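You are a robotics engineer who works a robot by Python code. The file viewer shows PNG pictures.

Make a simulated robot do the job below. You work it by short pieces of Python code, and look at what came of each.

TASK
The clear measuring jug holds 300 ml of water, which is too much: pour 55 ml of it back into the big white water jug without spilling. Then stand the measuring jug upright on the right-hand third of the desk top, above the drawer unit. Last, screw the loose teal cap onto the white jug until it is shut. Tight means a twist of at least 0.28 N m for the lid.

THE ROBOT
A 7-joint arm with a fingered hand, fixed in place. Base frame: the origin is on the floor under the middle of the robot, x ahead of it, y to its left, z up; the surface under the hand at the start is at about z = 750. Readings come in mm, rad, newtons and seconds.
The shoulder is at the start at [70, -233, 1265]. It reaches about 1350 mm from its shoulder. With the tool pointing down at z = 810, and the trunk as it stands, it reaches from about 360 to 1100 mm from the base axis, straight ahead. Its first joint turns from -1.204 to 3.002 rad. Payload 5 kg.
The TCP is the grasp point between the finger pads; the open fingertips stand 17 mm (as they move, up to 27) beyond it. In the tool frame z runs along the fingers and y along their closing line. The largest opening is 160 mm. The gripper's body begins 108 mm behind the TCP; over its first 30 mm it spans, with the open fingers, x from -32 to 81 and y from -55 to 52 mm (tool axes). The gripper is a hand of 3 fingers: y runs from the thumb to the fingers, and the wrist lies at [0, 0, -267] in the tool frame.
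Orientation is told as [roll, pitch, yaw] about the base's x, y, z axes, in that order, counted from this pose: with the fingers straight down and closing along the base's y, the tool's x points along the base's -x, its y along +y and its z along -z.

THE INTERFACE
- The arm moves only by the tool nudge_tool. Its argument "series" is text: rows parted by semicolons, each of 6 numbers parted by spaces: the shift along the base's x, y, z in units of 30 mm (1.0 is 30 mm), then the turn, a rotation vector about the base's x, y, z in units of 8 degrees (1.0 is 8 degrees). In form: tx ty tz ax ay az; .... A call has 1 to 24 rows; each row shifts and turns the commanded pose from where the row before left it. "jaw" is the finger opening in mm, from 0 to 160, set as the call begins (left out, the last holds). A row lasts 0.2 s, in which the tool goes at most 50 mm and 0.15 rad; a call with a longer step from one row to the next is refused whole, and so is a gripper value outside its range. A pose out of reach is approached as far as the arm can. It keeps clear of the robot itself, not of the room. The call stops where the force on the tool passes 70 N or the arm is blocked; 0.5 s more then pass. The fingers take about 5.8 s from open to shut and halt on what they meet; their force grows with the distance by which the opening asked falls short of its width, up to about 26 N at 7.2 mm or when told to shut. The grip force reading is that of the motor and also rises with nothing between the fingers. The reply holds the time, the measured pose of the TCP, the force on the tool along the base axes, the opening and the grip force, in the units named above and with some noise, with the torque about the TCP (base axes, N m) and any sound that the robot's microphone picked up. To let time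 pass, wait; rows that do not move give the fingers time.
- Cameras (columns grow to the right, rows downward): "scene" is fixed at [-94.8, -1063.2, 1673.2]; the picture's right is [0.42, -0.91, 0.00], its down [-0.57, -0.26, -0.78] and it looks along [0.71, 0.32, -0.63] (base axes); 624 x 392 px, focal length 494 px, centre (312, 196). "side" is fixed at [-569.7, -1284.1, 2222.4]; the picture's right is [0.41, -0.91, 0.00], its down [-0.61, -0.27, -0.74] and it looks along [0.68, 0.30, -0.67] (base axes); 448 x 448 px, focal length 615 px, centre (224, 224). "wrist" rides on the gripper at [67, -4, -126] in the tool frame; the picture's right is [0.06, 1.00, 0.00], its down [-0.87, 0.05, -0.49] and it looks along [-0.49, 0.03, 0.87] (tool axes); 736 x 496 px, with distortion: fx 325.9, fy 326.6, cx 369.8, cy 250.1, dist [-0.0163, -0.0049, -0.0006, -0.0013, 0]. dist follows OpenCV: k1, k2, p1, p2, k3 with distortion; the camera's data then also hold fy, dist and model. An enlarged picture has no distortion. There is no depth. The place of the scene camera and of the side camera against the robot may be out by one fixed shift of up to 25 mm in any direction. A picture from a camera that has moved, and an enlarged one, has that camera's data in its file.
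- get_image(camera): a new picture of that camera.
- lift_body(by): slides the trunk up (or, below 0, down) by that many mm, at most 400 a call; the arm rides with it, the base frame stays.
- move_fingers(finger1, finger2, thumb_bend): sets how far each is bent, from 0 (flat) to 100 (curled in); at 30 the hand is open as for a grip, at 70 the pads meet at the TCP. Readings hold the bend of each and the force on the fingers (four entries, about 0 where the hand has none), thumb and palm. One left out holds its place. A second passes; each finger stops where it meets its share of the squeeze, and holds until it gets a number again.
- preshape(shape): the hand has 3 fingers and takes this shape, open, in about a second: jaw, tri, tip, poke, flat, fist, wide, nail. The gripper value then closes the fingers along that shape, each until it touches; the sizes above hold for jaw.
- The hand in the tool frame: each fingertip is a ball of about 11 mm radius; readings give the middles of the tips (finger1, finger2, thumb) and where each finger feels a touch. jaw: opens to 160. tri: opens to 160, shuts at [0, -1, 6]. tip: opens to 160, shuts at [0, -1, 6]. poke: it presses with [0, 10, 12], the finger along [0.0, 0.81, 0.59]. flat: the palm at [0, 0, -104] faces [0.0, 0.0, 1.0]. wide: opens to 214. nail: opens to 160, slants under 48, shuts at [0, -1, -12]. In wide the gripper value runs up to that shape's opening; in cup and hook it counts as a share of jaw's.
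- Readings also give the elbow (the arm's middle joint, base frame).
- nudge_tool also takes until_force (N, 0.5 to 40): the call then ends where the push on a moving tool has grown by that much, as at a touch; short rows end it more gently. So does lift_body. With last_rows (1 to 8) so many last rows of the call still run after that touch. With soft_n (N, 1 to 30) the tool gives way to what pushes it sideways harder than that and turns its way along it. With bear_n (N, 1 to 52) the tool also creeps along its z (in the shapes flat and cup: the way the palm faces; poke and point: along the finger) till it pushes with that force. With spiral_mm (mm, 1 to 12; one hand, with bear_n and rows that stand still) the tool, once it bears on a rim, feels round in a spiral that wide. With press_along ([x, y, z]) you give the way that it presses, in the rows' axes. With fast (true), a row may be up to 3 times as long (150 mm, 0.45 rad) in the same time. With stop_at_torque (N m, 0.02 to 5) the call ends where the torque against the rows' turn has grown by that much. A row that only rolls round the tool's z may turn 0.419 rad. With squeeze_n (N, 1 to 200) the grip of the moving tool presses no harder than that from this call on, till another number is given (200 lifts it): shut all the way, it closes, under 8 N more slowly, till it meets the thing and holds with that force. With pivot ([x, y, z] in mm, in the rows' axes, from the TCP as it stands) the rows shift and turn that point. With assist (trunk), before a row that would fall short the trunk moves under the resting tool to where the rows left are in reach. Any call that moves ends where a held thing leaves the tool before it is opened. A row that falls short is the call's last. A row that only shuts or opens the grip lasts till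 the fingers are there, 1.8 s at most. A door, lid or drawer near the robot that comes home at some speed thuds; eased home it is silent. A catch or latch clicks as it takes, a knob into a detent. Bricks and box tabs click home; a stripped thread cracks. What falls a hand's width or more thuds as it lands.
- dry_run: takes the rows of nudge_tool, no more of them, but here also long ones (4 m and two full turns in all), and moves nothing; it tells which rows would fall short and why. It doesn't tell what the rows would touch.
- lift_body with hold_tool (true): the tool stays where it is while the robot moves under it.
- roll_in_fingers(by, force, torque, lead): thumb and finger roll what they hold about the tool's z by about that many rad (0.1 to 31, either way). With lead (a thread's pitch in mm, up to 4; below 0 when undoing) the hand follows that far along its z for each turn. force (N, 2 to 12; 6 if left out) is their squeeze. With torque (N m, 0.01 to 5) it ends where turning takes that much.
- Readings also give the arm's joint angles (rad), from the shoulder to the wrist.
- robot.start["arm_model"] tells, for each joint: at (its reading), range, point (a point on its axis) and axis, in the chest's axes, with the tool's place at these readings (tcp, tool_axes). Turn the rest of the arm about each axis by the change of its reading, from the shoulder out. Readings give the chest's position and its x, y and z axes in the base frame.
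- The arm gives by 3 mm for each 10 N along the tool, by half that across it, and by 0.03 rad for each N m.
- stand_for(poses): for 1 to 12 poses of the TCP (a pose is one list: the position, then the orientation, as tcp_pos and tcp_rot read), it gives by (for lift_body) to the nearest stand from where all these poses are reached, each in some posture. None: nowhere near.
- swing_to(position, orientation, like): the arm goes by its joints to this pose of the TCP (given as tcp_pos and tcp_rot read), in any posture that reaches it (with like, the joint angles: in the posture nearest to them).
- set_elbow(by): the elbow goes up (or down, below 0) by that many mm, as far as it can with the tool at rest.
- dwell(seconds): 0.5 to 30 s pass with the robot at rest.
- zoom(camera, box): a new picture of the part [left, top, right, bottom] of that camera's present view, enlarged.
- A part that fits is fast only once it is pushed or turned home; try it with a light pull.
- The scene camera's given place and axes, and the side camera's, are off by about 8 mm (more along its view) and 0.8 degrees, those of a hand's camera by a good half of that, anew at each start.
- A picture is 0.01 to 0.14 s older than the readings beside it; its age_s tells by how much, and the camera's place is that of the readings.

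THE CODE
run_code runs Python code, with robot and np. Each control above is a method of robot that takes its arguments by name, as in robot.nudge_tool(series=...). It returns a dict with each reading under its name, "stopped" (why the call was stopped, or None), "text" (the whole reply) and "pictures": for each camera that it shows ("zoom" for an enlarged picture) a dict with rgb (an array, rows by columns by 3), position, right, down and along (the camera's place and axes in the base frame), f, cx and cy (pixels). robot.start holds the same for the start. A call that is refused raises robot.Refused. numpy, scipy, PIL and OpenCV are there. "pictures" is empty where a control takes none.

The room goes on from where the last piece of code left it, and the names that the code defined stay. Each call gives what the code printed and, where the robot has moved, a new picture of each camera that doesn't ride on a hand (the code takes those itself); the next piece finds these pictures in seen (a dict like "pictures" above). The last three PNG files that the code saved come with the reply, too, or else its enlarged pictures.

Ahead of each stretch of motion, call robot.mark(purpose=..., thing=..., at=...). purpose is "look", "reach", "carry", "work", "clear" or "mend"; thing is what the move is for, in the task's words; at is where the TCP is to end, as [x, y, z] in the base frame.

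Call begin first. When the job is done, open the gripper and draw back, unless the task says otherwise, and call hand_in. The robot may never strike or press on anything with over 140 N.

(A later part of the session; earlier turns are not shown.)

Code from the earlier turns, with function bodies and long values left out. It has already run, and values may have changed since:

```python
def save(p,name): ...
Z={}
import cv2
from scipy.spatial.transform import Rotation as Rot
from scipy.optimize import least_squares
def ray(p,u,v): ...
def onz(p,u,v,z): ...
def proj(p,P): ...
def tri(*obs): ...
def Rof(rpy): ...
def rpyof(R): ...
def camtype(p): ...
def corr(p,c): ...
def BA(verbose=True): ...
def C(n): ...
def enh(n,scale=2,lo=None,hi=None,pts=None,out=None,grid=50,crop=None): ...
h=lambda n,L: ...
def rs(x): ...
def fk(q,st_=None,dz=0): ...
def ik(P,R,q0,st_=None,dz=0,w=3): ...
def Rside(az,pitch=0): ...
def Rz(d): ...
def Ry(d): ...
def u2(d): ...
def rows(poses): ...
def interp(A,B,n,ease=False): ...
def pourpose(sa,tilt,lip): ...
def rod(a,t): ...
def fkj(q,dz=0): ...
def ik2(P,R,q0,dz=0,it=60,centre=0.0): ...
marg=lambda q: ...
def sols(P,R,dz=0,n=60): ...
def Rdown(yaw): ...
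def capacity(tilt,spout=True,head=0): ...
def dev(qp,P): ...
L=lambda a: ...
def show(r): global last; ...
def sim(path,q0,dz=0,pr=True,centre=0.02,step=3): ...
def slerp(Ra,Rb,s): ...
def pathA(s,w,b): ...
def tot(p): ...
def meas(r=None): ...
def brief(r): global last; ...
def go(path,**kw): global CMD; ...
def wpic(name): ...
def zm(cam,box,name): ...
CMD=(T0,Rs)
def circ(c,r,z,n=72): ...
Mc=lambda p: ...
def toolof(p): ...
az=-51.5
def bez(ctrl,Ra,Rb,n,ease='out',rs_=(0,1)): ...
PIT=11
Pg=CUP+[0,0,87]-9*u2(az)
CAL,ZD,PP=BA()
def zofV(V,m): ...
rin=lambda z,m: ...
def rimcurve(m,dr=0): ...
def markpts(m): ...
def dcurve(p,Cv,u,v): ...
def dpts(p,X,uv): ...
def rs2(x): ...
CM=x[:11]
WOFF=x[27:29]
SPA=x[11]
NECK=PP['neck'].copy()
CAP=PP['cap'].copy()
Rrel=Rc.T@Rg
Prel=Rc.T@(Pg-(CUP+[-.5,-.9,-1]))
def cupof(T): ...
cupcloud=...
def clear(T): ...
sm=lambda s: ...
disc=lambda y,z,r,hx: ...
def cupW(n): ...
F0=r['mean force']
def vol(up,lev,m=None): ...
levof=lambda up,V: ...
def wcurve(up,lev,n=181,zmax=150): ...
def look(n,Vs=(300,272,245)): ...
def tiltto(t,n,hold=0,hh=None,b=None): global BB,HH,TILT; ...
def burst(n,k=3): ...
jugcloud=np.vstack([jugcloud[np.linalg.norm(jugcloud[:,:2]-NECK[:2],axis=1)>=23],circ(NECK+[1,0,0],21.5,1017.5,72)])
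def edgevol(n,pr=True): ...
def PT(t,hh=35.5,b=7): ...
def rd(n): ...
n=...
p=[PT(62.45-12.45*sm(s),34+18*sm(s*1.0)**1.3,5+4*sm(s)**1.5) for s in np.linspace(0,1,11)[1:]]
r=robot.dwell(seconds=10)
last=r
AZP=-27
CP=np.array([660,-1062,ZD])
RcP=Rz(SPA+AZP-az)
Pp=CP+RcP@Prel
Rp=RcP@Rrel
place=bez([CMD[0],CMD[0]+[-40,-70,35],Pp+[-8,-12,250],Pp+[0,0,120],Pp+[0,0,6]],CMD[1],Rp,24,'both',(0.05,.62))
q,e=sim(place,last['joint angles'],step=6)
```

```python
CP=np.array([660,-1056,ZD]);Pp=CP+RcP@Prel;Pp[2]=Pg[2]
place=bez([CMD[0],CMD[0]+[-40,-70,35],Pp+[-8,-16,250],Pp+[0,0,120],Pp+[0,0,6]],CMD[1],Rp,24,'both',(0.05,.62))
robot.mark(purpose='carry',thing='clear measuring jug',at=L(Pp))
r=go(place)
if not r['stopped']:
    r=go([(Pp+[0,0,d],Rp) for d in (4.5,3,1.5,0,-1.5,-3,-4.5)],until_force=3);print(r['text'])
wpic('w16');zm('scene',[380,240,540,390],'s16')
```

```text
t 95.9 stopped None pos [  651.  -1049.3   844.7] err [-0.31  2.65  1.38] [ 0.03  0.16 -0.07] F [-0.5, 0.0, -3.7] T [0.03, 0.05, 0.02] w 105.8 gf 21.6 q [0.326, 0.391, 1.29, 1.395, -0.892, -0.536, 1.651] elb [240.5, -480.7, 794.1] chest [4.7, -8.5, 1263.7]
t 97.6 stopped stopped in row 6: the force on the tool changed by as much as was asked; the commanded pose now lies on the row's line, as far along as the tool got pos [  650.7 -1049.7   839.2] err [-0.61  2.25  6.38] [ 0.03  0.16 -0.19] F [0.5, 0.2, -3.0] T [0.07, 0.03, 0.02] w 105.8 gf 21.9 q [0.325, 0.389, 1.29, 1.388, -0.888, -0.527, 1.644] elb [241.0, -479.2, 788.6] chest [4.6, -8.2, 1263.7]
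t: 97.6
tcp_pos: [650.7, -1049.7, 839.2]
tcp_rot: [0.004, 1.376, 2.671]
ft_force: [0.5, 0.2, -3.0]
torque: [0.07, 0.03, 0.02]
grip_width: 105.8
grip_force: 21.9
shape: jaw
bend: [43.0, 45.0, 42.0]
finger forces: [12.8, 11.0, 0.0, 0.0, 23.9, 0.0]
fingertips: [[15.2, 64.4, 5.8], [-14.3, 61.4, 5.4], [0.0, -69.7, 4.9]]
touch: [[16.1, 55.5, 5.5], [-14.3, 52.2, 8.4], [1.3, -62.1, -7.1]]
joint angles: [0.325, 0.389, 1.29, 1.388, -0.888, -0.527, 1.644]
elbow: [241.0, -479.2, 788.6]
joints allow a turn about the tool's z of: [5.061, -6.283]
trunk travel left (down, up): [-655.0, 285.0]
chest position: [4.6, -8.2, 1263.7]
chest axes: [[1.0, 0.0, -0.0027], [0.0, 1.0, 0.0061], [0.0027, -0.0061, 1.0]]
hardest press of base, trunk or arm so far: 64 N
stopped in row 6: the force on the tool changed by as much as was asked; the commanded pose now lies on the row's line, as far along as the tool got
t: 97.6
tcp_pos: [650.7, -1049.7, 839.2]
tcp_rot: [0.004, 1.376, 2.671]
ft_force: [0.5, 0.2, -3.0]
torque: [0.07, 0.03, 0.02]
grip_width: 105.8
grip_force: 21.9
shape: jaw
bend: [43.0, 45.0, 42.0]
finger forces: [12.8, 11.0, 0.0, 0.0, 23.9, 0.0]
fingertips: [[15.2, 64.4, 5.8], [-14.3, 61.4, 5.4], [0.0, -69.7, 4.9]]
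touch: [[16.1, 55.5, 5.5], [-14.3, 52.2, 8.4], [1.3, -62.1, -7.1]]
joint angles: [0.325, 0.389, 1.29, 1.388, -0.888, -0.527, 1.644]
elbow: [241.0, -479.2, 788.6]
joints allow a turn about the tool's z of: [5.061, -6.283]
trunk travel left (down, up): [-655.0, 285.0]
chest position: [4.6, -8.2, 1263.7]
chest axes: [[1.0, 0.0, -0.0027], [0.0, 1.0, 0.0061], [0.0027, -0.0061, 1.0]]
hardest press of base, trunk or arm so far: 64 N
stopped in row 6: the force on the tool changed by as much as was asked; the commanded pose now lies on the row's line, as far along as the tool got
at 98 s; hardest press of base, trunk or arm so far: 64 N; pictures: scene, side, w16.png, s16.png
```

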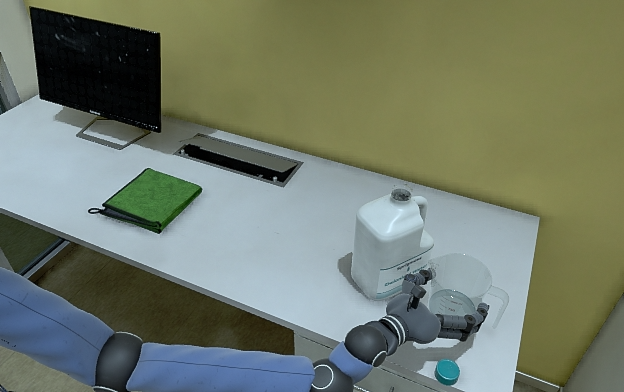

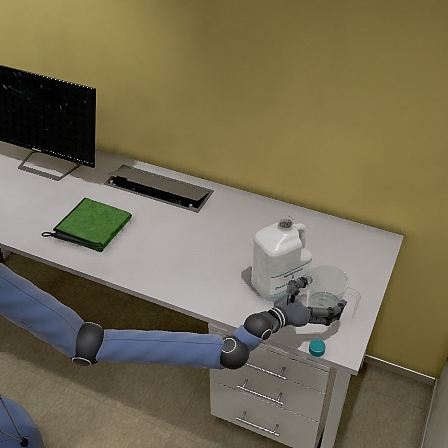

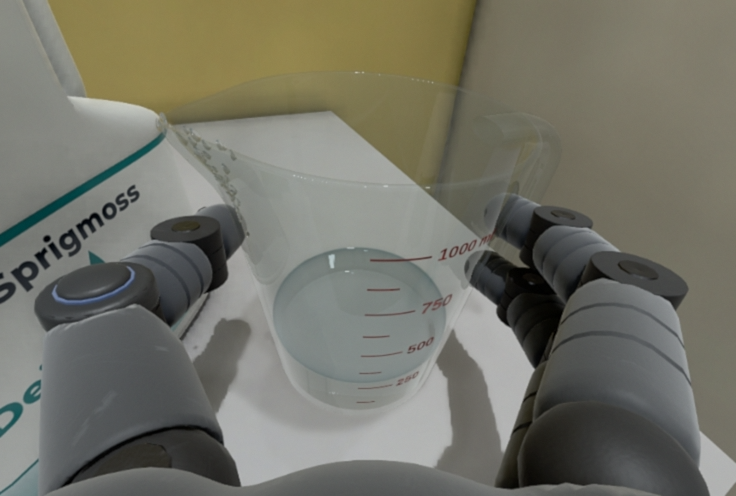

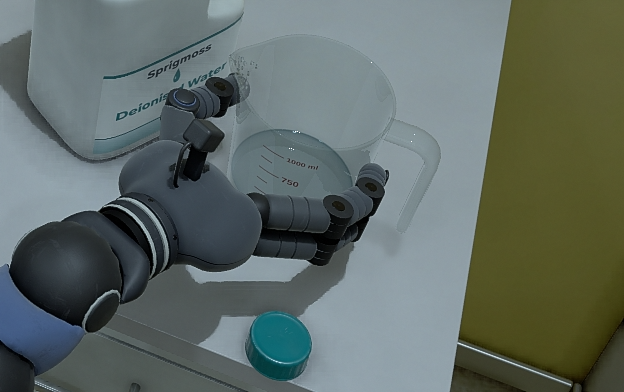

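```python
CMD=(Pp.copy(),Rp)
def Rh(azi,pit,roll): return Rside(azi,pit)@Rz(roll)
def Rcam(a): return Rside(a,90)     # straight down, hand camera towards azimuth a
def handmodel(w):
    ty=w/2+11;ky=min(76,64+ty*.14)
    H=disc(-ky,-61,14,13)+disc(-(ty*.65+ky*.35),-19.5,12.5,12)+disc(ky,-61,14,28)+disc(ty*.65+ky*.35,-19.5,12.5,27)+[[0,-ty,6,13],[15,ty,6,13],[-15,ty,6,13],[0,-22,-130,36],[0,22,-130,36],[-45,0,-130,18],[0,0,-190,38],[67,-4,-135,25],[0,0,-267,50]]
    return np.array(H,float)
cupP=cupcloud@RcP.T+CP;capcloud=np.vstack([circ(CAP,24,z,24) for z in(752,762,771.5)]+[circ(CAP,12,771.5,8)])
def clear2(T,w):
    H=handmodel(w);X=H[:,:3]@T[1].T+T[0];d=X[:,None]-jugcloud[None];d[...,2]=np.maximum(d[...,2],0)
    f=lambda Y:round((np.linalg.norm(X[:,None]-Y[None],axis=2).min(1)-H[:,3]).min())
    return f(cupP),round((np.linalg.norm(d,axis=2).min(1)-H[:,3]).min()),f(capcloud)
CA=172
Pb=Pp-88*u2(AZP)+[0,0,20]
back=[(Pp+[0,0,-.6]+(Pb-Pp)*s,Rp) for s in(.08,.25,.48,.74,1)]
Ph=np.array([CAP[0],CAP[1],835.])
pp=bez([Pb,Pb-75*u2(AZP)+[0,0,25],Ph+[-45,15,60],Ph],Rp,Rp,24,'out')
tocap=[(P,Rh(AZP,PIT+(90-PIT)*(i+1)/24,-(CA-AZP-12)*(i+1)/24)) for i,(P,_) in enumerate(pp)]
print(tot([back[-1]]+tocap)/24)
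print([clear2(T,135) for T in back]);print([clear2(T,max(72,135-5.5*i)) for i,T in enumerate(tocap)])
Pc=np.array([CAP[0],CAP[1],769.]);print(clear2((Pc,Rcam(CA)),72))
q,e=sim(back+tocap+interp(tocap[-1],(Pc,Rcam(CA)),4),last['joint angles'],step=4)
print(robot.dry_run(series=rows([CMD,back[-1]]+tocap[1::2]+[(Pc,Rcam(CA))]))['text'])
for dz in (230,280):
    print(dz);sim(interp((Pc+[0,0,dz],Rcam(CA)),(NECK+[0,0,50],Rcam(215)),6)+[(NECK+[0,0,10],Rcam(215-k*20)) for k in range(17)],q,dz=dz,step=5)
print(robot.dry_run(series=rows([CMD,back[-1]]+tocap[2::3]+[(Pc,Rcam(CA)),(NECK+[0,0,50-275],Rcam(215))]+[(NECK+[0,0,10-275],Rcam(215-k*40)) for k in range(9)]))['text'])
```

```text
0.1476103222670259
[(9, 19, 52), (11, 21, 52), (19, 23, 54), (32, 27, 54), (47, 30, 56)]
[(51, 33, 71), (52, 44, 84), (55, 59, 96), (58, 77, 106), (60, 95, 109), (61, 114, 99), (60, 132, 89), (58, 150, 81), (55, 163, 75), (51, 165, 69), (48, 166, 65), (46, 164, 62), (44, 158, 60), (42, 151, 57), (41, 144, 56), (40, 138, 54), (35, 133, 53), (29, 129, 53), (25, 126, 52), (22, 125, 51), (20, 127, 51), (24, 128, 50), (29, 124, 49), (37, 122, 49)]
(25, 123, 10)
0 [  645. -1049.   838.] [ 0.25  0.42  1.23  1.38 -0.85 -0.46  1.71] 0.0 [ 207. -494.  784.]
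4 [  573. -1012.   857.] [-0.05  0.44  1.12  1.59 -0.76 -0.34  2.02] 0.0 [  60. -504.  771.]
8 [  533. -1006.   872.] [-0.35  0.64  1.03  1.69 -0.77 -0.42  1.89] 0.0 [ -60. -596.  853.]
12 [  504. -1027.   878.] [-0.54  0.85  1.05  1.64 -0.94 -0.43  1.63] 0.0 [ -91. -676.  956.]
16 [  497. -1056.   870.] [-0.65  1.05  1.02  1.48 -1.09 -0.36  1.26] 0.0 [ -65. -738. 1054.]
20 [  504. -1074.   854.] [-0.7   1.27  0.89  1.28 -1.19 -0.23  0.83] 0.0 [  -0. -780. 1145.]
24 [  513. -1081.   841.] [-0.54  1.53  0.42  1.06 -1.22  0.04  0.38] 0.0 [  96. -796. 1242.]
28 [  518. -1083.   835.] [-0.87  2.   -0.2   0.99 -0.64  0.78  0.34] 0.0 [ 268. -747. 1384.]
32 [  518. -1083.   769.] [-1.05  2.02 -0.21  0.97 -0.38  0.79  0.32] 0.0 [ 295. -743. 1351.]
every row is in reach
fingertips at the last pose, as now bent (base frame): [[511.0, -1016.0, 764.0], [541.0, -1023.0, 764.0], [508.0, -1151.0, 765.0]]
230
0 [  551. -1051.  1008.] [-1.02  2.06 -0.19  1.02 -0.41  0.76  0.22] 0.0 [ 309. -733. 1597.]
5 [ 720. -894. 1056.] [-1.03  2.27 -0.05  1.14 -0.49  0.73 -0.19] 0.0 [ 400. -664. 1647.]
10 [ 720. -894. 1016.] [-1.11  2.29 -0.07  1.12 -0.36  0.72  1.29] 0.0 [ 417. -658. 1625.]
15 [ 720. -894. 1016.] [-1.13  2.22  0.1   1.1  -0.58  0.68  2.87] 0.0 [ 397. -678. 1608.]
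20 [ 720. -894. 1016.] [-1.15  1.94  1.18  1.12 -1.36 -0.02  3.  ] 447.6 [ 289. -746. 1576.]
22 [ 720. -894. 1016.] [-1.15  2.03  1.34  1.08 -1.47 -0.34  3.  ] 694.1 [ 332. -720. 1602.]
280
0 [  551. -1051.  1050.] [-1.05  2.06 -0.18  1.01 -0.4   0.76  0.23] 0.0 [ 312. -733. 1642.]
5 [ 720. -894. 1056.] [-1.13  2.3  -0.09  1.12 -0.33  0.72 -0.08] 0.0 [ 422. -655. 1669.]
10 [ 720. -894. 1016.] [-1.15  2.31 -0.08  1.09 -0.24  0.71  1.37] 52.6 [ 428. -652. 1663.]
15 [ 720. -894. 1016.] [-1.15  2.26  0.02  1.08 -0.39  0.69  3.  ] 56.9 [ 414. -665. 1657.]
20 [ 720. -894. 1016.] [-1.15  1.94  1.15  1.14 -1.3  -0.04  3.  ] 483.0 [ 290. -746. 1626.]
22 [ 720. -894. 1016.] [-1.15  1.99  1.27  1.11 -1.47 -0.21  3.  ] 682.7 [ 313. -733. 1641.]
every row is in reach
fingertips at the last pose, as now bent (base frame): [[654.0, -891.0, 736.0], [664.0, -863.0, 736.0], [787.0, -911.0, 737.0]]
at 98 s; hardest press of base, trunk or arm so far: 64 N; pictures: scene, side
```

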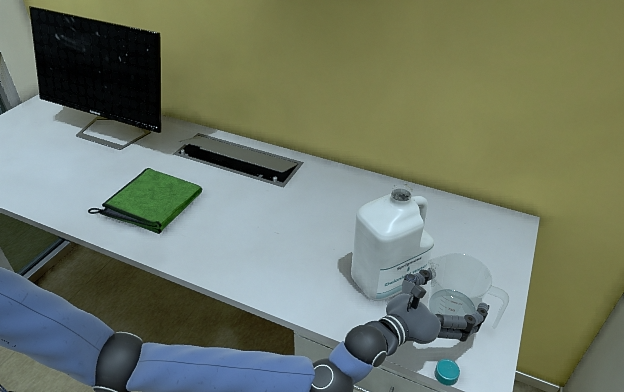

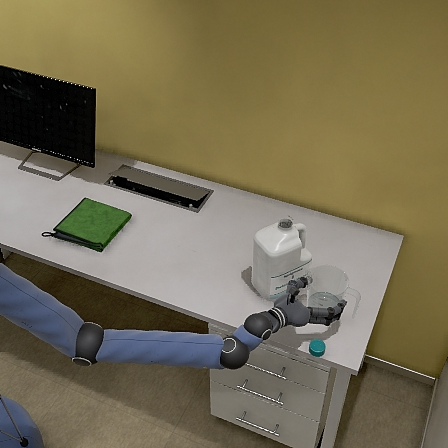

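```python
zm('wrist',[225,228,505,418],'w16_c')
robot.mark(purpose='clear',thing='clear measuring jug',at=L(Pb))
r=go([CMD],jaw=136,squeeze_n=200);print(r['finger forces'],r['fingertips'])
if r['grip_width']>128 and not r['stopped']:
    r=go(back)
    zm('wrist',[250,60,500,330],'w17')
    if not r['stopped']:
        robot.mark(purpose='reach',thing='teal cap',at=L(Pc))
        r=go(tocap,jaw=72);print(r['text'])
wpic('w18');enh('w18',2,lo=0,pts=[circ(CAP,24,CAP[2],24)]);enh('w17',1,lo=30);enh('w16_c',2,lo=60)
```

```text
t 99.0 stopped None pos [  650.3 -1050.2   838.9] err [-1.01  1.75  1.58] [ 0.01  0.17 -0.07] F [0.9, 0.0, 1.2] T [0.03, -0.03, -0.02] w 135.8 gf 0.0 q [0.325, 0.391, 1.29, 1.384, -0.887, -0.525, 1.642] elb [241.5, -479.5, 787.0] chest [3.2, -7.3, 1263.8]
[0.0, 0.0, 0.0, 0.0, 0.1, 0.0] [[15.7, 78.9, 5.9], [-14.8, 78.8, 6.4], [-0.1, -80.1, 4.5]]
t 100.5 stopped None pos [  571.8 -1011.    857.9] err [-1.1   0.99  1.18] [ 0.1   0.39 -0.07] F [0.5, 0.1, 0.0] T [0.0, -0.03, 0.0] w 135.7 gf 0.1 q [0.237, 0.335, 1.379, 1.581, -1.037, -0.55, 1.803] elb [196.9, -453.2, 762.8] chest [2.3, -6.7, 1265.1]
t 105.7 stopped None pos [  517.5 -1082.3   835.8] err [-0.13  0.27  0.8 ] [ 0.16 -0.06  0.  ] F [-1.3, -0.4, 1.7] T [-0.01, 0.01, -0.02] w 71.5 gf 0.0 q [-0.84, 1.915, 0.023, 0.956, -0.937, 0.644, 0.112] elb [236.0, -759.2, 1364.9] chest [5.2, -10.1, 1264.6]
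t: 105.7
tcp_pos: [517.5, -1082.3, 835.8]
tcp_rot: [0.003, 0.0, -0.349]
ft_force: [-1.3, -0.4, 1.7]
torque: [-0.01, 0.01, -0.02]
grip_width: 71.5
grip_force: 0.0
shape: jaw
bend: [52.0, 52.0, 52.0]
finger forces: [0.0, 0.0, 0.0, 0.0, 0.0, 0.1]
fingertips: [[15.6, 45.8, 5.4], [-14.4, 46.0, 5.6], [-0.5, -48.2, 4.4]]
joint angles: [-0.84, 1.915, 0.023, 0.956, -0.937, 0.644, 0.112]
elbow: [236.0, -759.2, 1364.9]
joints allow a turn about the tool's z of: [3.142, -4.363]
trunk travel left (down, up): [-655.0, 285.0]
chest position: [5.2, -10.1, 1264.6]
chest axes: [[1.0, -0.0004, -0.0035], [0.0005, 1.0, 0.0074], [0.0035, -0.0074, 1.0]]
hardest press of base, trunk or arm so far: 64 N
at 106 s; hardest press of base, trunk or arm so far: 64 N; pictures: scene, side, w18_e.png, w17_e.png, w16_c_e.png
```

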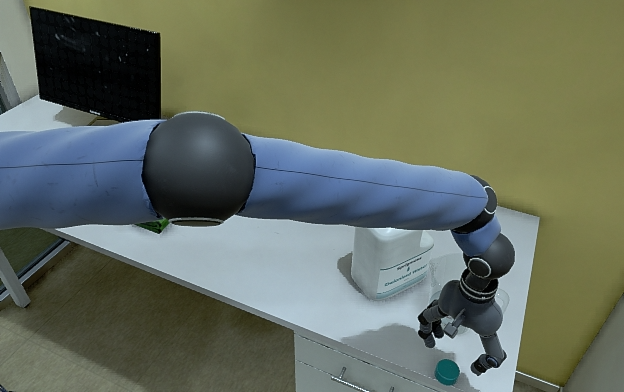

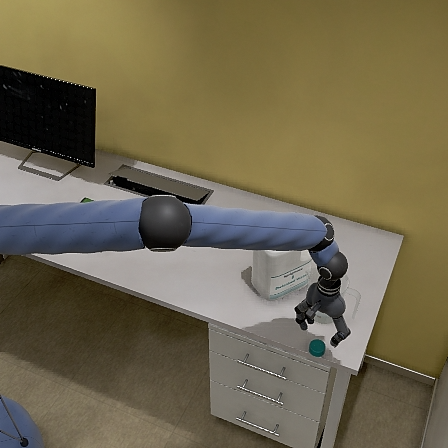

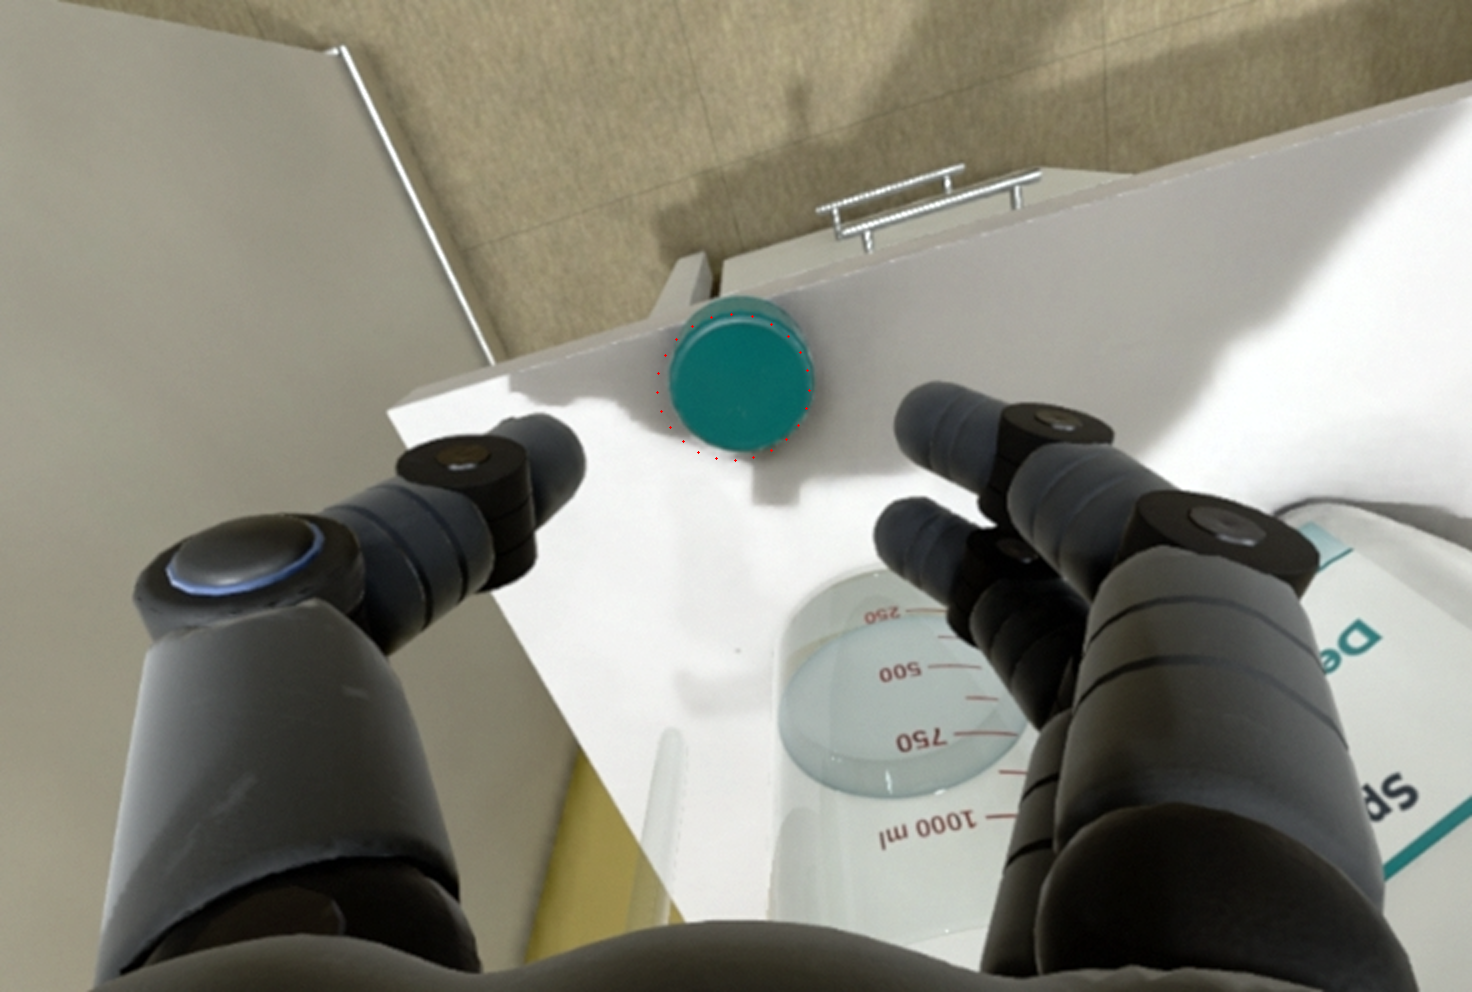

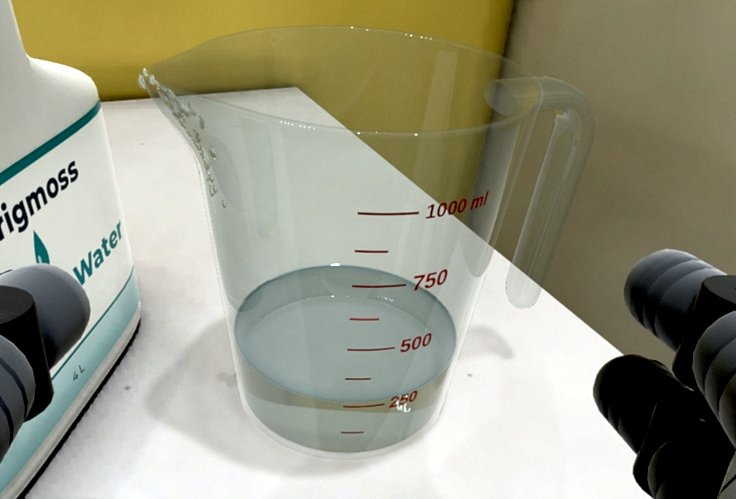

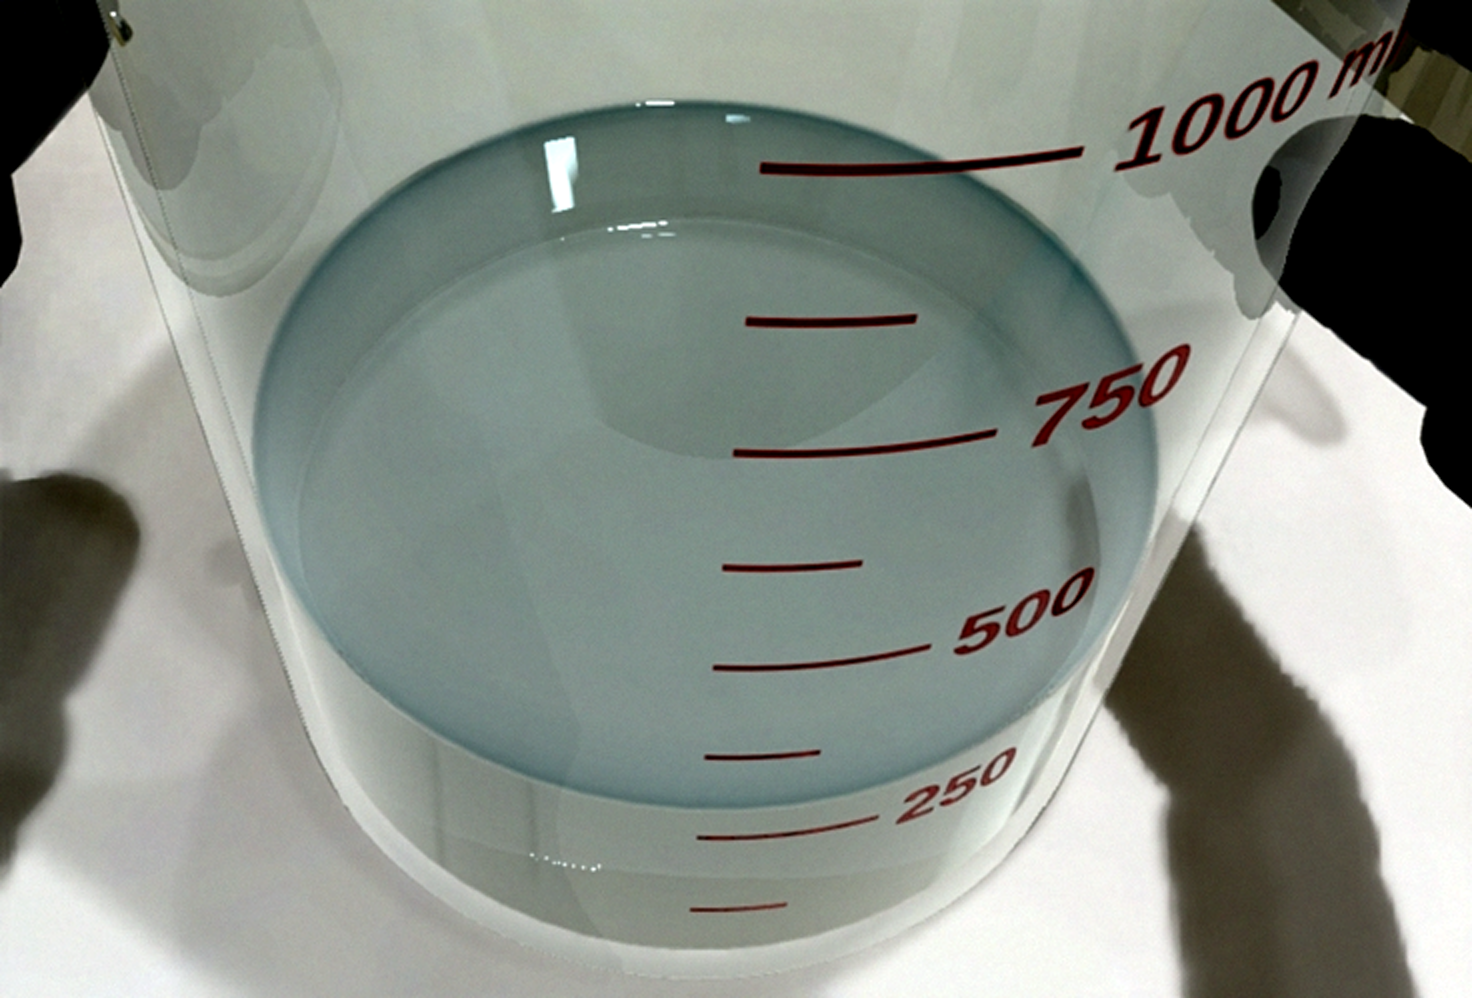

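```python
M16=np.array([(760,167.5),(1083,151.5),(745,321),(917,318),(733,453),(997,432.5),(722,567.5),(862,563),(713,667.5),(931,646.5),(705,757),(821,752),(697,837),(878,818),(690,909.5),(787,904.5)])/2
W16=np.array([(680,99),(550,113),(400,181),(300,285),(252,450),(290,595),(400,712),(550,785),(730,807.5),(900,779),(1040,700),(1130,590),(1159,470),(1130,335),(1050,226),(900,135)])/2
c16=C('w16_c');o,R=cupW('w16_c')
def f16(x):
    R2=R@Rot.from_rotvec(x[3:6]).as_matrix();o2=o+x[:3];z=zofV(x[6],CM)+WOFF[0];wc=circ([0,0],rin(z,CM)+WOFF[1],z,181)
    return np.r_[dpts(c16,markpts(CM)@R2.T+o2,M16)/.1,[dcurve(c16,wc@R2.T+o2,u,v)/.25 for u,v in W16],x[:3]/1.5,x[3:6]/.015]
print('left in jug',least_squares(f16,[0,0,0,0,0,0,245],x_scale='jac').x)
zm('wrist',[300,135,445,235],'w18_cap');enh('w18_cap',2,lo=0,pts=[circ(CAP,24,CAP[2],24),circ(CAP,24,ZD,24)])
```

```text
left in jug [ -0.32   0.52  -0.15   0.    -0.     0.   244.07]
at 106 s; hardest press of base, trunk or arm so far: 64 N; pictures: w18_cap.png, w18_cap_e.png
```

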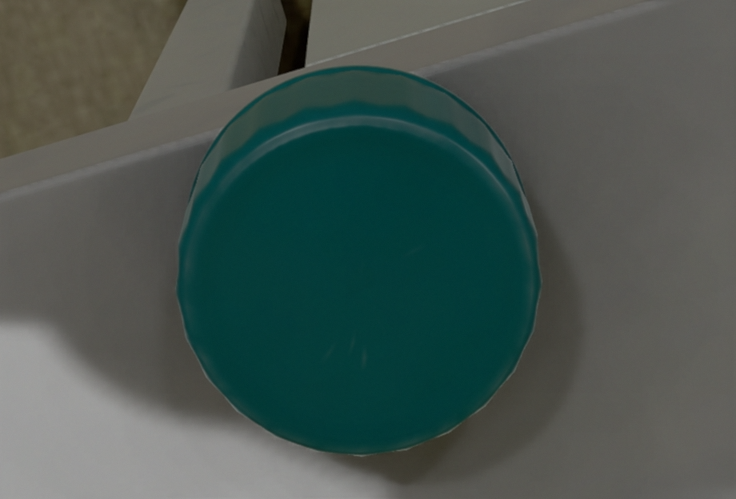

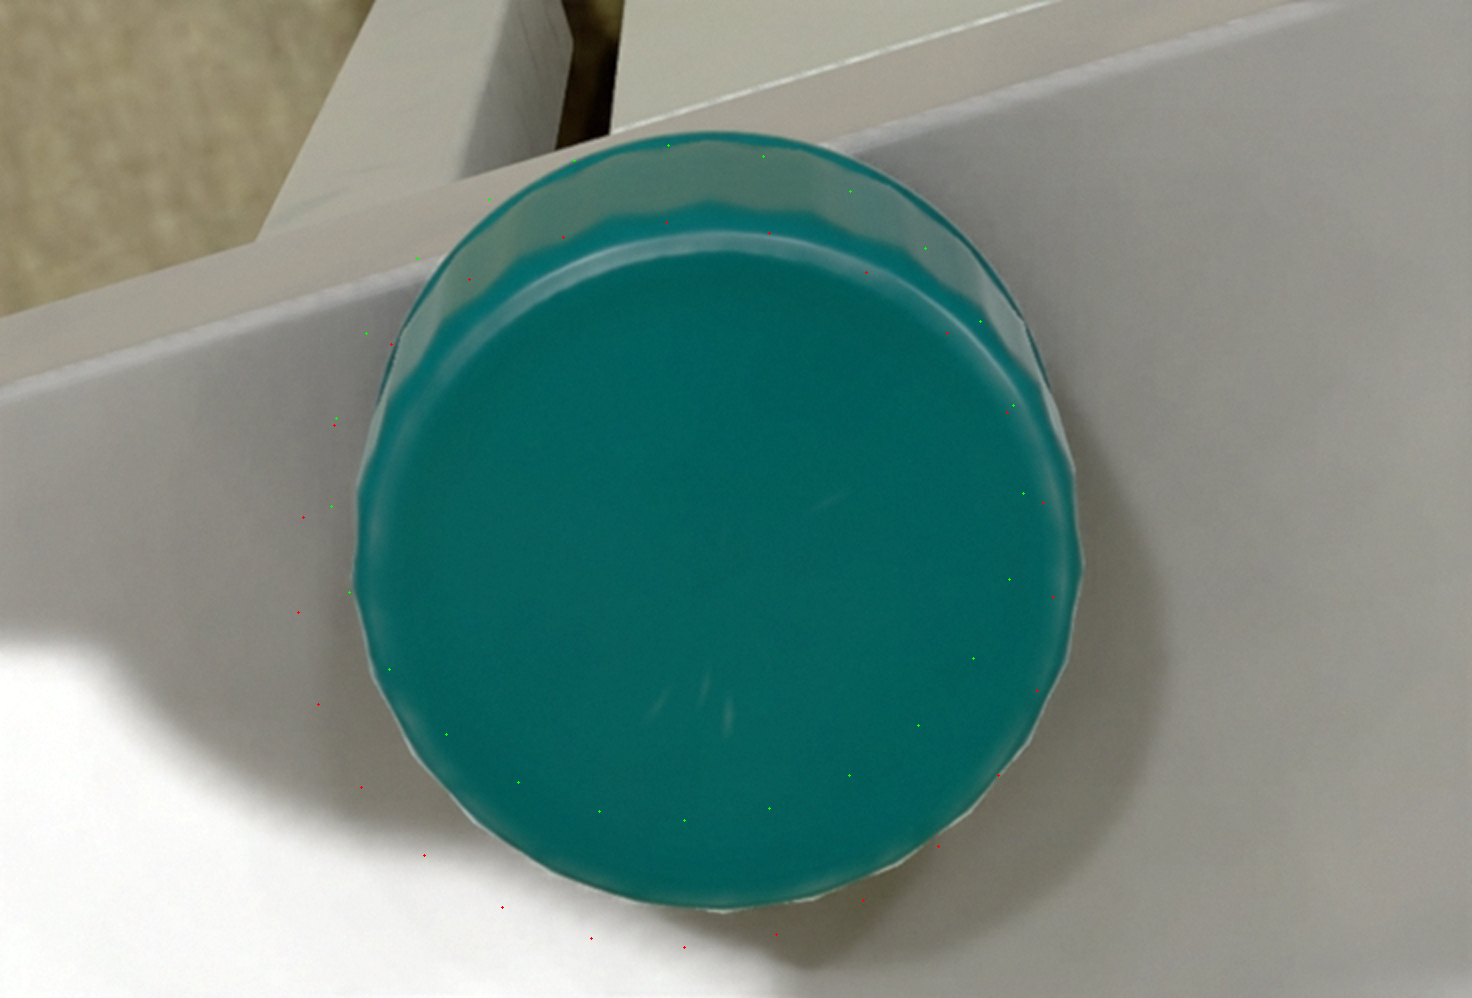

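```python
TOP=h('w18_cap',[(353,585),(372,678),(412,755),(472,823),(550,874),(640,903),(722,912),(815,901),(900,867),(972,814),(1031,741),(1068,660),(1084,568),(1075,470),(357,490),(715,200),(625,213),(810,212)])
BT=h('w18_cap',[(710,131),(600,150),(500,207),(440,272),(820,148),(920,197),(990,265)])
c=C('w18_cap')
s=least_squares(lambda x:[np.linalg.norm(onz(c,u,v,x[3])[:2]-x[:2])-x[2] for n,u,v in TOP]+[np.linalg.norm(onz(c,u,v,ZD+.5)[:2]-x[:2])-x[4] for n,u,v in BT]+[(x[3]-769)/5],[517,-1080,23.5,769,23.7]);print(s.x,s.fun)
CAP2=np.array([s.x[0],s.x[1],771.5]);Pt,Rt=toolof(Z['w18_cap']);print(Pt,CMD[0],np.degrees(Rot.from_matrix(Rt@CMD[1].T).as_rotvec()))
tp=Pt+np.array(last['fingertips'])@Rt.T;print(proj(C('w18'),tp)*2)
CA=178;Rk=Rcam(CA)
Pc=np.array([CAP2[0],CAP2[1],770.5])-(Pt-CMD[0])*[1,1,0]-.5*Rk[:,1]
robot.mark(purpose='reach',thing='teal cap',at=L(Pc))
p=[(np.r_[CMD[0][:2]+(Pc-CMD[0])[:2]*min(1,s*1.5),CMD[0][2]+(Pc[2]+1-CMD[0][2])*s],slerp(CMD[1],Rk,min(1,(i+1)/4))) for i,s in enumerate((.15,.38,.6,.78,.9,.97,1))]
r=go(p+[p[-1]]*2);print(r['finger forces'],r.get('mean force'))
wpic('w19');zm('wrist',[240,160,500,335],'w19_cap');zm('scene',[400,325,500,392],'s19');zm('side',[280,305,355,380],'d19')
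```

```text
[  517.21 -1079.62    23.5    769.51    23.73] [-0.15 -0.04 -0.02  0.07  0.05 -0.06  0.02  0.15  0.14  0.04 -0.08 -0.14 -0.14 -0.02 -0.04  0.12  0.04  0.06  0.07  0.13  0.01 -0.14 -0.03 -0.
 -0.04  0.1 ]
[  517.41 -1081.15   835.65] [  517.63 -1082.57   835.  ] [ 0.17 -0.07 -0.14]
[[941.92 422.88]
 [916.31 534.28]
 [531.44 462.03]]
t 107.6 stopped None pos [  517.6 -1080.5   772.6] err [0.19 1.04 1.1 ] [-0.35 -0.05 -0.06] F [0.2, 0.2, 0.1] T [-0.02, 0.02, 0.01] w 71.0 gf 0.1 q [-0.993, 1.927, 0.023, 0.963, -0.744, 0.667, -0.066] elb [255.7, -758.8, 1342.1] chest [5.1, -9.9, 1264.2]
[0.1, 0.0, 0.1, 0.0, 0.0, 0.0] [0.18, -0.13, -0.31]
at 108 s; hardest press of base, trunk or arm so far: 64 N; pictures: scene, side, w19_cap.png, s19.png, d19.png
```

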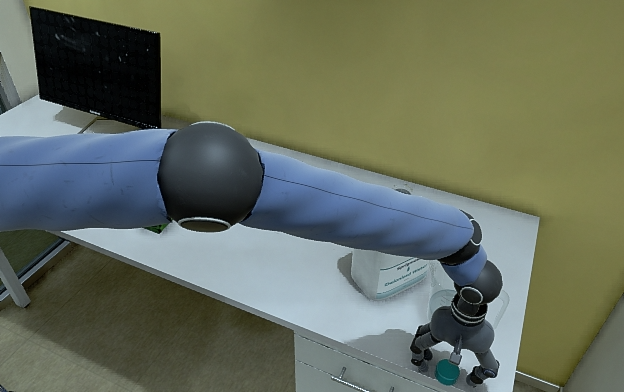

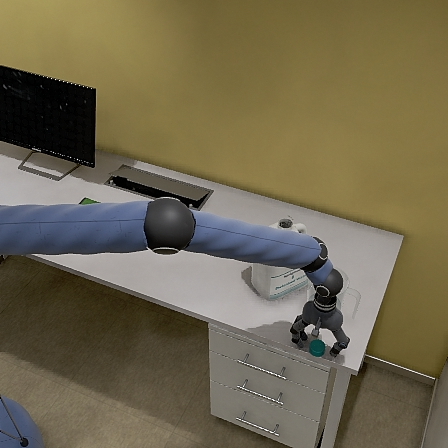

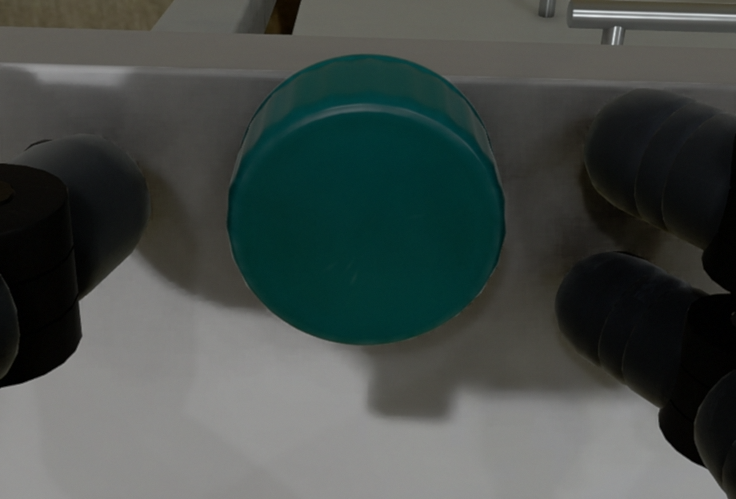

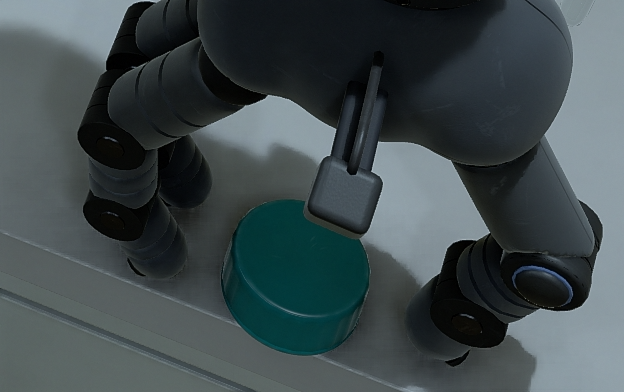

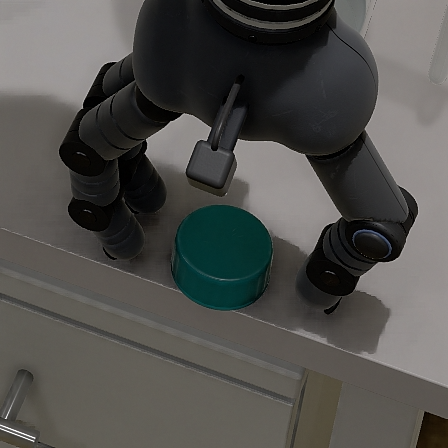

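```python
def capfit(n,z0=None,pr=True):
    im=Z[n]['rgb'].astype(float);m=((im[...,1]+im[...,2])/2-im[...,0])/(im.sum(2)+20)>0.07
    m=cv2.morphologyEx(m.astype(np.uint8),cv2.MORPH_OPEN,np.ones((3,3),np.uint8));cs,_=cv2.findContours(m,cv2.RETR_EXTERNAL,cv2.CHAIN_APPROX_NONE);return max(cs,key=cv2.contourArea)[::6,0]+.5
from scipy.spatial import ConvexHull
def capsil(c,o,R):
    X=np.vstack([circ([0,0],23.7,.5,90),circ([0,0],23.4,19.9,90),circ([0,0],22,21.6,90)])@R.T+o;return ConvexHull(proj(c,X)).equations
def sd(eq,uv): return (uv@eq[:,:2].T+eq[:,2]).max(1)
uv=capfit('w19_cap');c=C('w19_cap');Pt,Rt=toolof(Z['w19_cap'])
s=least_squares(lambda x:sd(capsil(c,x,np.eye(3)),uv),[517,-1080,ZD],loss='soft_l1');print(s.x,np.abs(s.fun).mean(),Rt.T@(s.x-Pt),Pt)
P0=CMD[0].copy()
r=go([(P0+[0,0,-d],Rk) for d in(1.2,2.4,3.5)],until_force=3,jaw=56)
r=go([CMD],jaw=25,squeeze_n=200);print(r['text'])
zm('wrist',[240,160,500,335],'w20_cap');zm('scene',[400,325,500,392],'s20');enh('w20_cap',1,lo=0)
```

```text
[  516.55 -1079.94   748.43] 1.887312396429156 [-1.5   0.61 24.05] [  515.   -1080.43   772.48]
t 108.7 stopped None pos [  518.3 -1079.7   768.7] err [0.89 1.84 0.7 ] [-0.35 -0.05 -0.06] F [0.0, 0.3, -0.2] T [-0.01, 0.01, 0.01] w 54.8 gf 0.1 q [-1.007, 1.927, 0.03, 0.96, -0.737, 0.668, -0.061] elb [258.8, -758.1, 1340.1] chest [5.1, -9.9, 1264.2]
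t 109.8 stopped None pos [  517.  -1080.7   769.1] err [-0.41  0.84  1.1 ] [-0.23 -0.05 -0.06] F [-0.2, 1.6, 0.4] T [-0.01, 0.0, 0.01] w 40.8 gf 26.1 q [-1.009, 1.927, 0.031, 0.96, -0.735, 0.668, -0.061] elb [258.8, -758.1, 1340.1] chest [5.0, -10.0, 1264.2]
t: 109.8
tcp_pos: [517.0, -1080.7, 769.1]
tcp_rot: [-0.004, -0.001, -0.036]
ft_force: [-0.2, 1.6, 0.4]
mean force: [0.15, 0.46, 0.42]
torque: [-0.01, 0.0, 0.01]
grip_width: 40.8
grip_force: 26.1
shape: jaw
bend: [60.0, 60.0, 60.0]
finger forces: [12.0, 10.3, 0.0, 0.0, 21.4, 0.0]
fingertips: [[14.0, 29.3, 6.0], [-14.4, 29.5, 5.6], [0.3, -30.5, 3.8]]
touch: [[11.7, 24.6, 5.9], [-11.3, 24.5, 5.6], [-1.0, -21.2, 4.7]]
joint angles: [-1.009, 1.927, 0.031, 0.96, -0.735, 0.668, -0.061]
elbow: [258.8, -758.1, 1340.1]
joints allow a turn about the tool's z of: [3.142, -3.665]
trunk travel left (down, up): [-655.0, 285.0]
chest position: [5.0, -10.0, 1264.2]
chest axes: [[1.0, 0.0, -0.0029], [0.0, 1.0, 0.0075], [0.0029, -0.0075, 1.0]]
hardest press of base, trunk or arm so far: 64 N
at 110 s; hardest press of base, trunk or arm so far: 64 N; pictures: scene, side, w20_cap.png, s20.png, w20_cap_e.png
```

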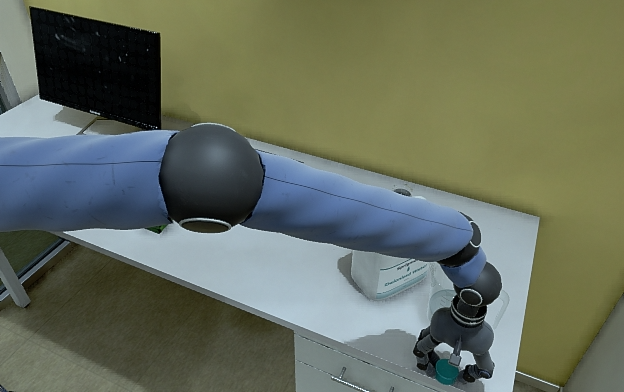

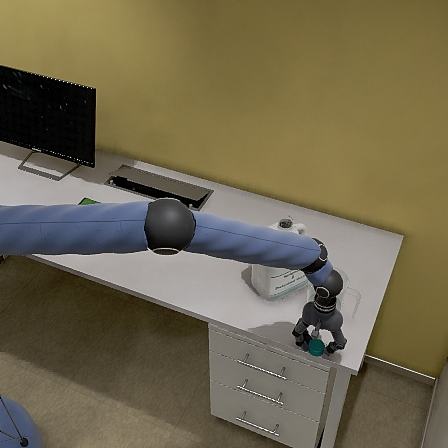

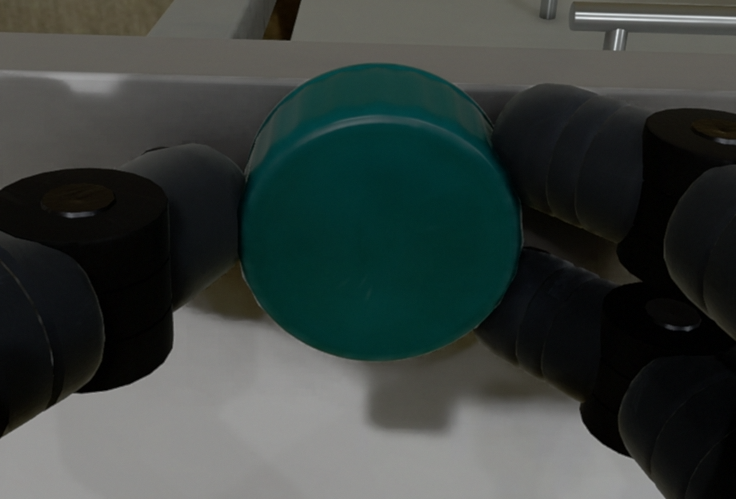

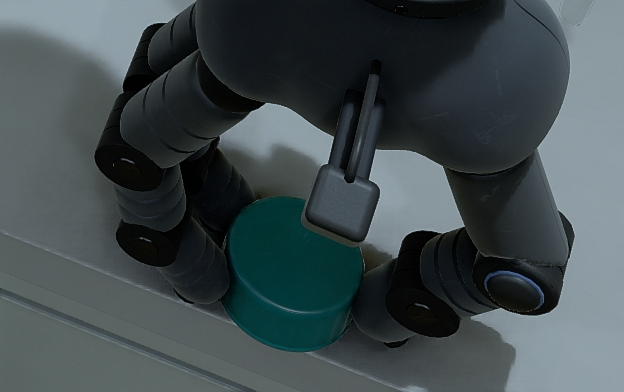

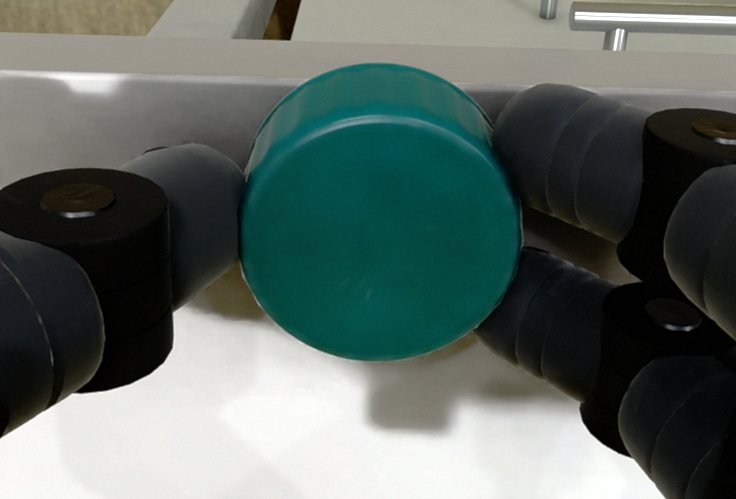

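```python
def capintool(n,free=False):
    uv=capfit(n);c=C(n);Pt,Rt=toolof(Z[n])
    def f(x): return np.r_[sd(capsil(c,Pt+Rt@x[:3],Rot.from_rotvec([x[3],x[4],0]).as_matrix()),uv),x[3:5]*(3 if free else 3000)]
    s=least_squares(f,[0,2,20,0,0],loss='soft_l1',x_scale=[1,1,1,.02,.02]);print(n,s.x[:3],np.degrees(s.x[3:]),round(np.median(np.abs(s.fun)),2));return s.x
capintool('w20_cap');capintool('w20_cap',True)
CA2=335;Ph2=NECK+[0,0,92]
pp=bez([CMD[0],CMD[0]+[0,0,250],[540,-1050,1130],[670,-940,1135],Ph2],Rk,Rk,24,'both')
kk=np.clip((np.arange(1,25)-4.5)/19.5,0,1)
tonk=[(P,Rcam(CA+(CA2-CA)*k)) for (P,_),k in zip(pp,kk)]
print(max(np.linalg.norm(a[0]-b[0]) for a,b in zip(tonk[1:],tonk[:-1])),np.radians(CA2-CA)/19.5,[clear2(T,41)[:2] for T in tonk])
q,e=sim(tonk,last['joint angles'],step=8)
t=robot.dry_run(series=rows([CMD]+tonk[1::2]+[(NECK+[0,0,25],Rcam(CA2-k*32)) for k in range(11)]))['text'];print(t)
robot.mark(purpose='carry',thing='teal cap',at=L(NECK+[0,0,22]))
if t.startswith('every') and min(min(clear2(T,41)[:2]) for T in tonk)>12:
    r=go(tonk);print(r['text']);wpic('w21');zm('wrist',[240,120,500,295],'w21_cap');capintool('w21_cap');capintool('w21_cap',True)
    enh('w21_cap',2,lo=0,pts=[circ(NECK,21.2,NECK[2],36),circ(NECK,21.2,1017.5,36)])
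```

```text
w20_cap [-1.25  2.79 18.8 ] [-0. -0.] 1.15
w20_cap [-1.65  2.7  18.79] [-0.37 -3.83] 0.9
33.372224056412804 0.14052138080159474 [(24, 126), (26, 126), (31, 126), (42, 126), (58, 128), (62, 133), (64, 140), (60, 149), (61, 157), (74, 159), (95, 159), (120, 160), (145, 160), (167, 152), (184, 132), (196, 113), (203, 96), (204, 85), (203, 78), (201, 75), (200, 71), (198, 66), (198, 63), (198, 62)]
0 [  517. -1082.   771.] [-1.05  1.98 -0.08  0.94 -0.56  0.76  0.07] 0.0 [ 280. -751. 1341.]
8 [  525. -1073.   937.] [-0.66  2.13 -0.45  1.07 -0.55  0.87 -0.51] 0.0 [ 271. -720. 1466.]
16 [ 640. -965. 1114.] [-0.58  2.32 -0.3   1.11 -0.85  0.97 -1.67] 0.0 [ 305. -652. 1560.]
23 [ 720. -894. 1098.] [-0.68  2.38 -0.15  1.12 -0.84  0.95 -2.53] 0.0 [ 351. -627. 1554.]
every row is in reach
fingertips at the last pose, as now bent (base frame): [[742.0, -918.0, 1025.0], [713.0, -926.0, 1025.0], [712.0, -864.0, 1028.0]]
t 115.1 stopped None pos [ 719.1 -891.3 1097.8] err [-1.    2.38  0.3 ] [0.25 0.14 0.1 ] F [-0.4, -1.0, 0.0] T [-0.03, 0.0, -0.02] w 40.0 gf 25.9 q [-0.674, 2.555, -0.545, 1.239, -0.093, 1.037, -1.993] elb [383.7, -562.3, 1603.7] chest [4.3, -8.3, 1264.5]
t: 115.1
tcp_pos: [719.1, -891.3, 1097.8]
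tcp_rot: [-0.003, -0.004, 2.707]
ft_force: [-0.4, -1.0, 0.0]
torque: [-0.03, 0.0, -0.02]
grip_width: 40.0
grip_force: 25.9
shape: jaw
bend: [60.0, 61.0, 60.0]
finger forces: [12.2, 10.8, 0.1, 0.1, 22.5, 0.0]
fingertips: [[14.0, 29.3, 6.0], [-14.4, 29.5, 5.6], [0.3, -30.5, 3.8]]
touch: [[11.1, 22.5, 6.2], [-11.3, 22.8, 6.2], [-1.1, -20.7, 4.5]]
joint angles: [-0.674, 2.555, -0.545, 1.239, -0.093, 1.037, -1.993]
elbow: [383.7, -562.3, 1603.7]
joints allow a turn about the tool's z of: [5.934, -1.047]
trunk travel left (down, up): [-655.0, 285.0]
chest position: [4.3, -8.3, 1264.5]
chest axes: [[1.0, 0.0002, -0.004], [-0.0001, 1.0, 0.0059], [0.004, -0.0059, 1.0]]
hardest press of base, trunk or arm so far: 64 N
w21_cap [-9.72  3.61 29.76] [ 0. -0.] 3.78
w21_cap [-6.33  2.37 26.17] [  0.52 -17.5 ] 1.61
at 115 s; hardest press of base, trunk or arm so far: 64 N; pictures: scene, side, w21.png, w21_cap.png, w21_cap_e.png
```

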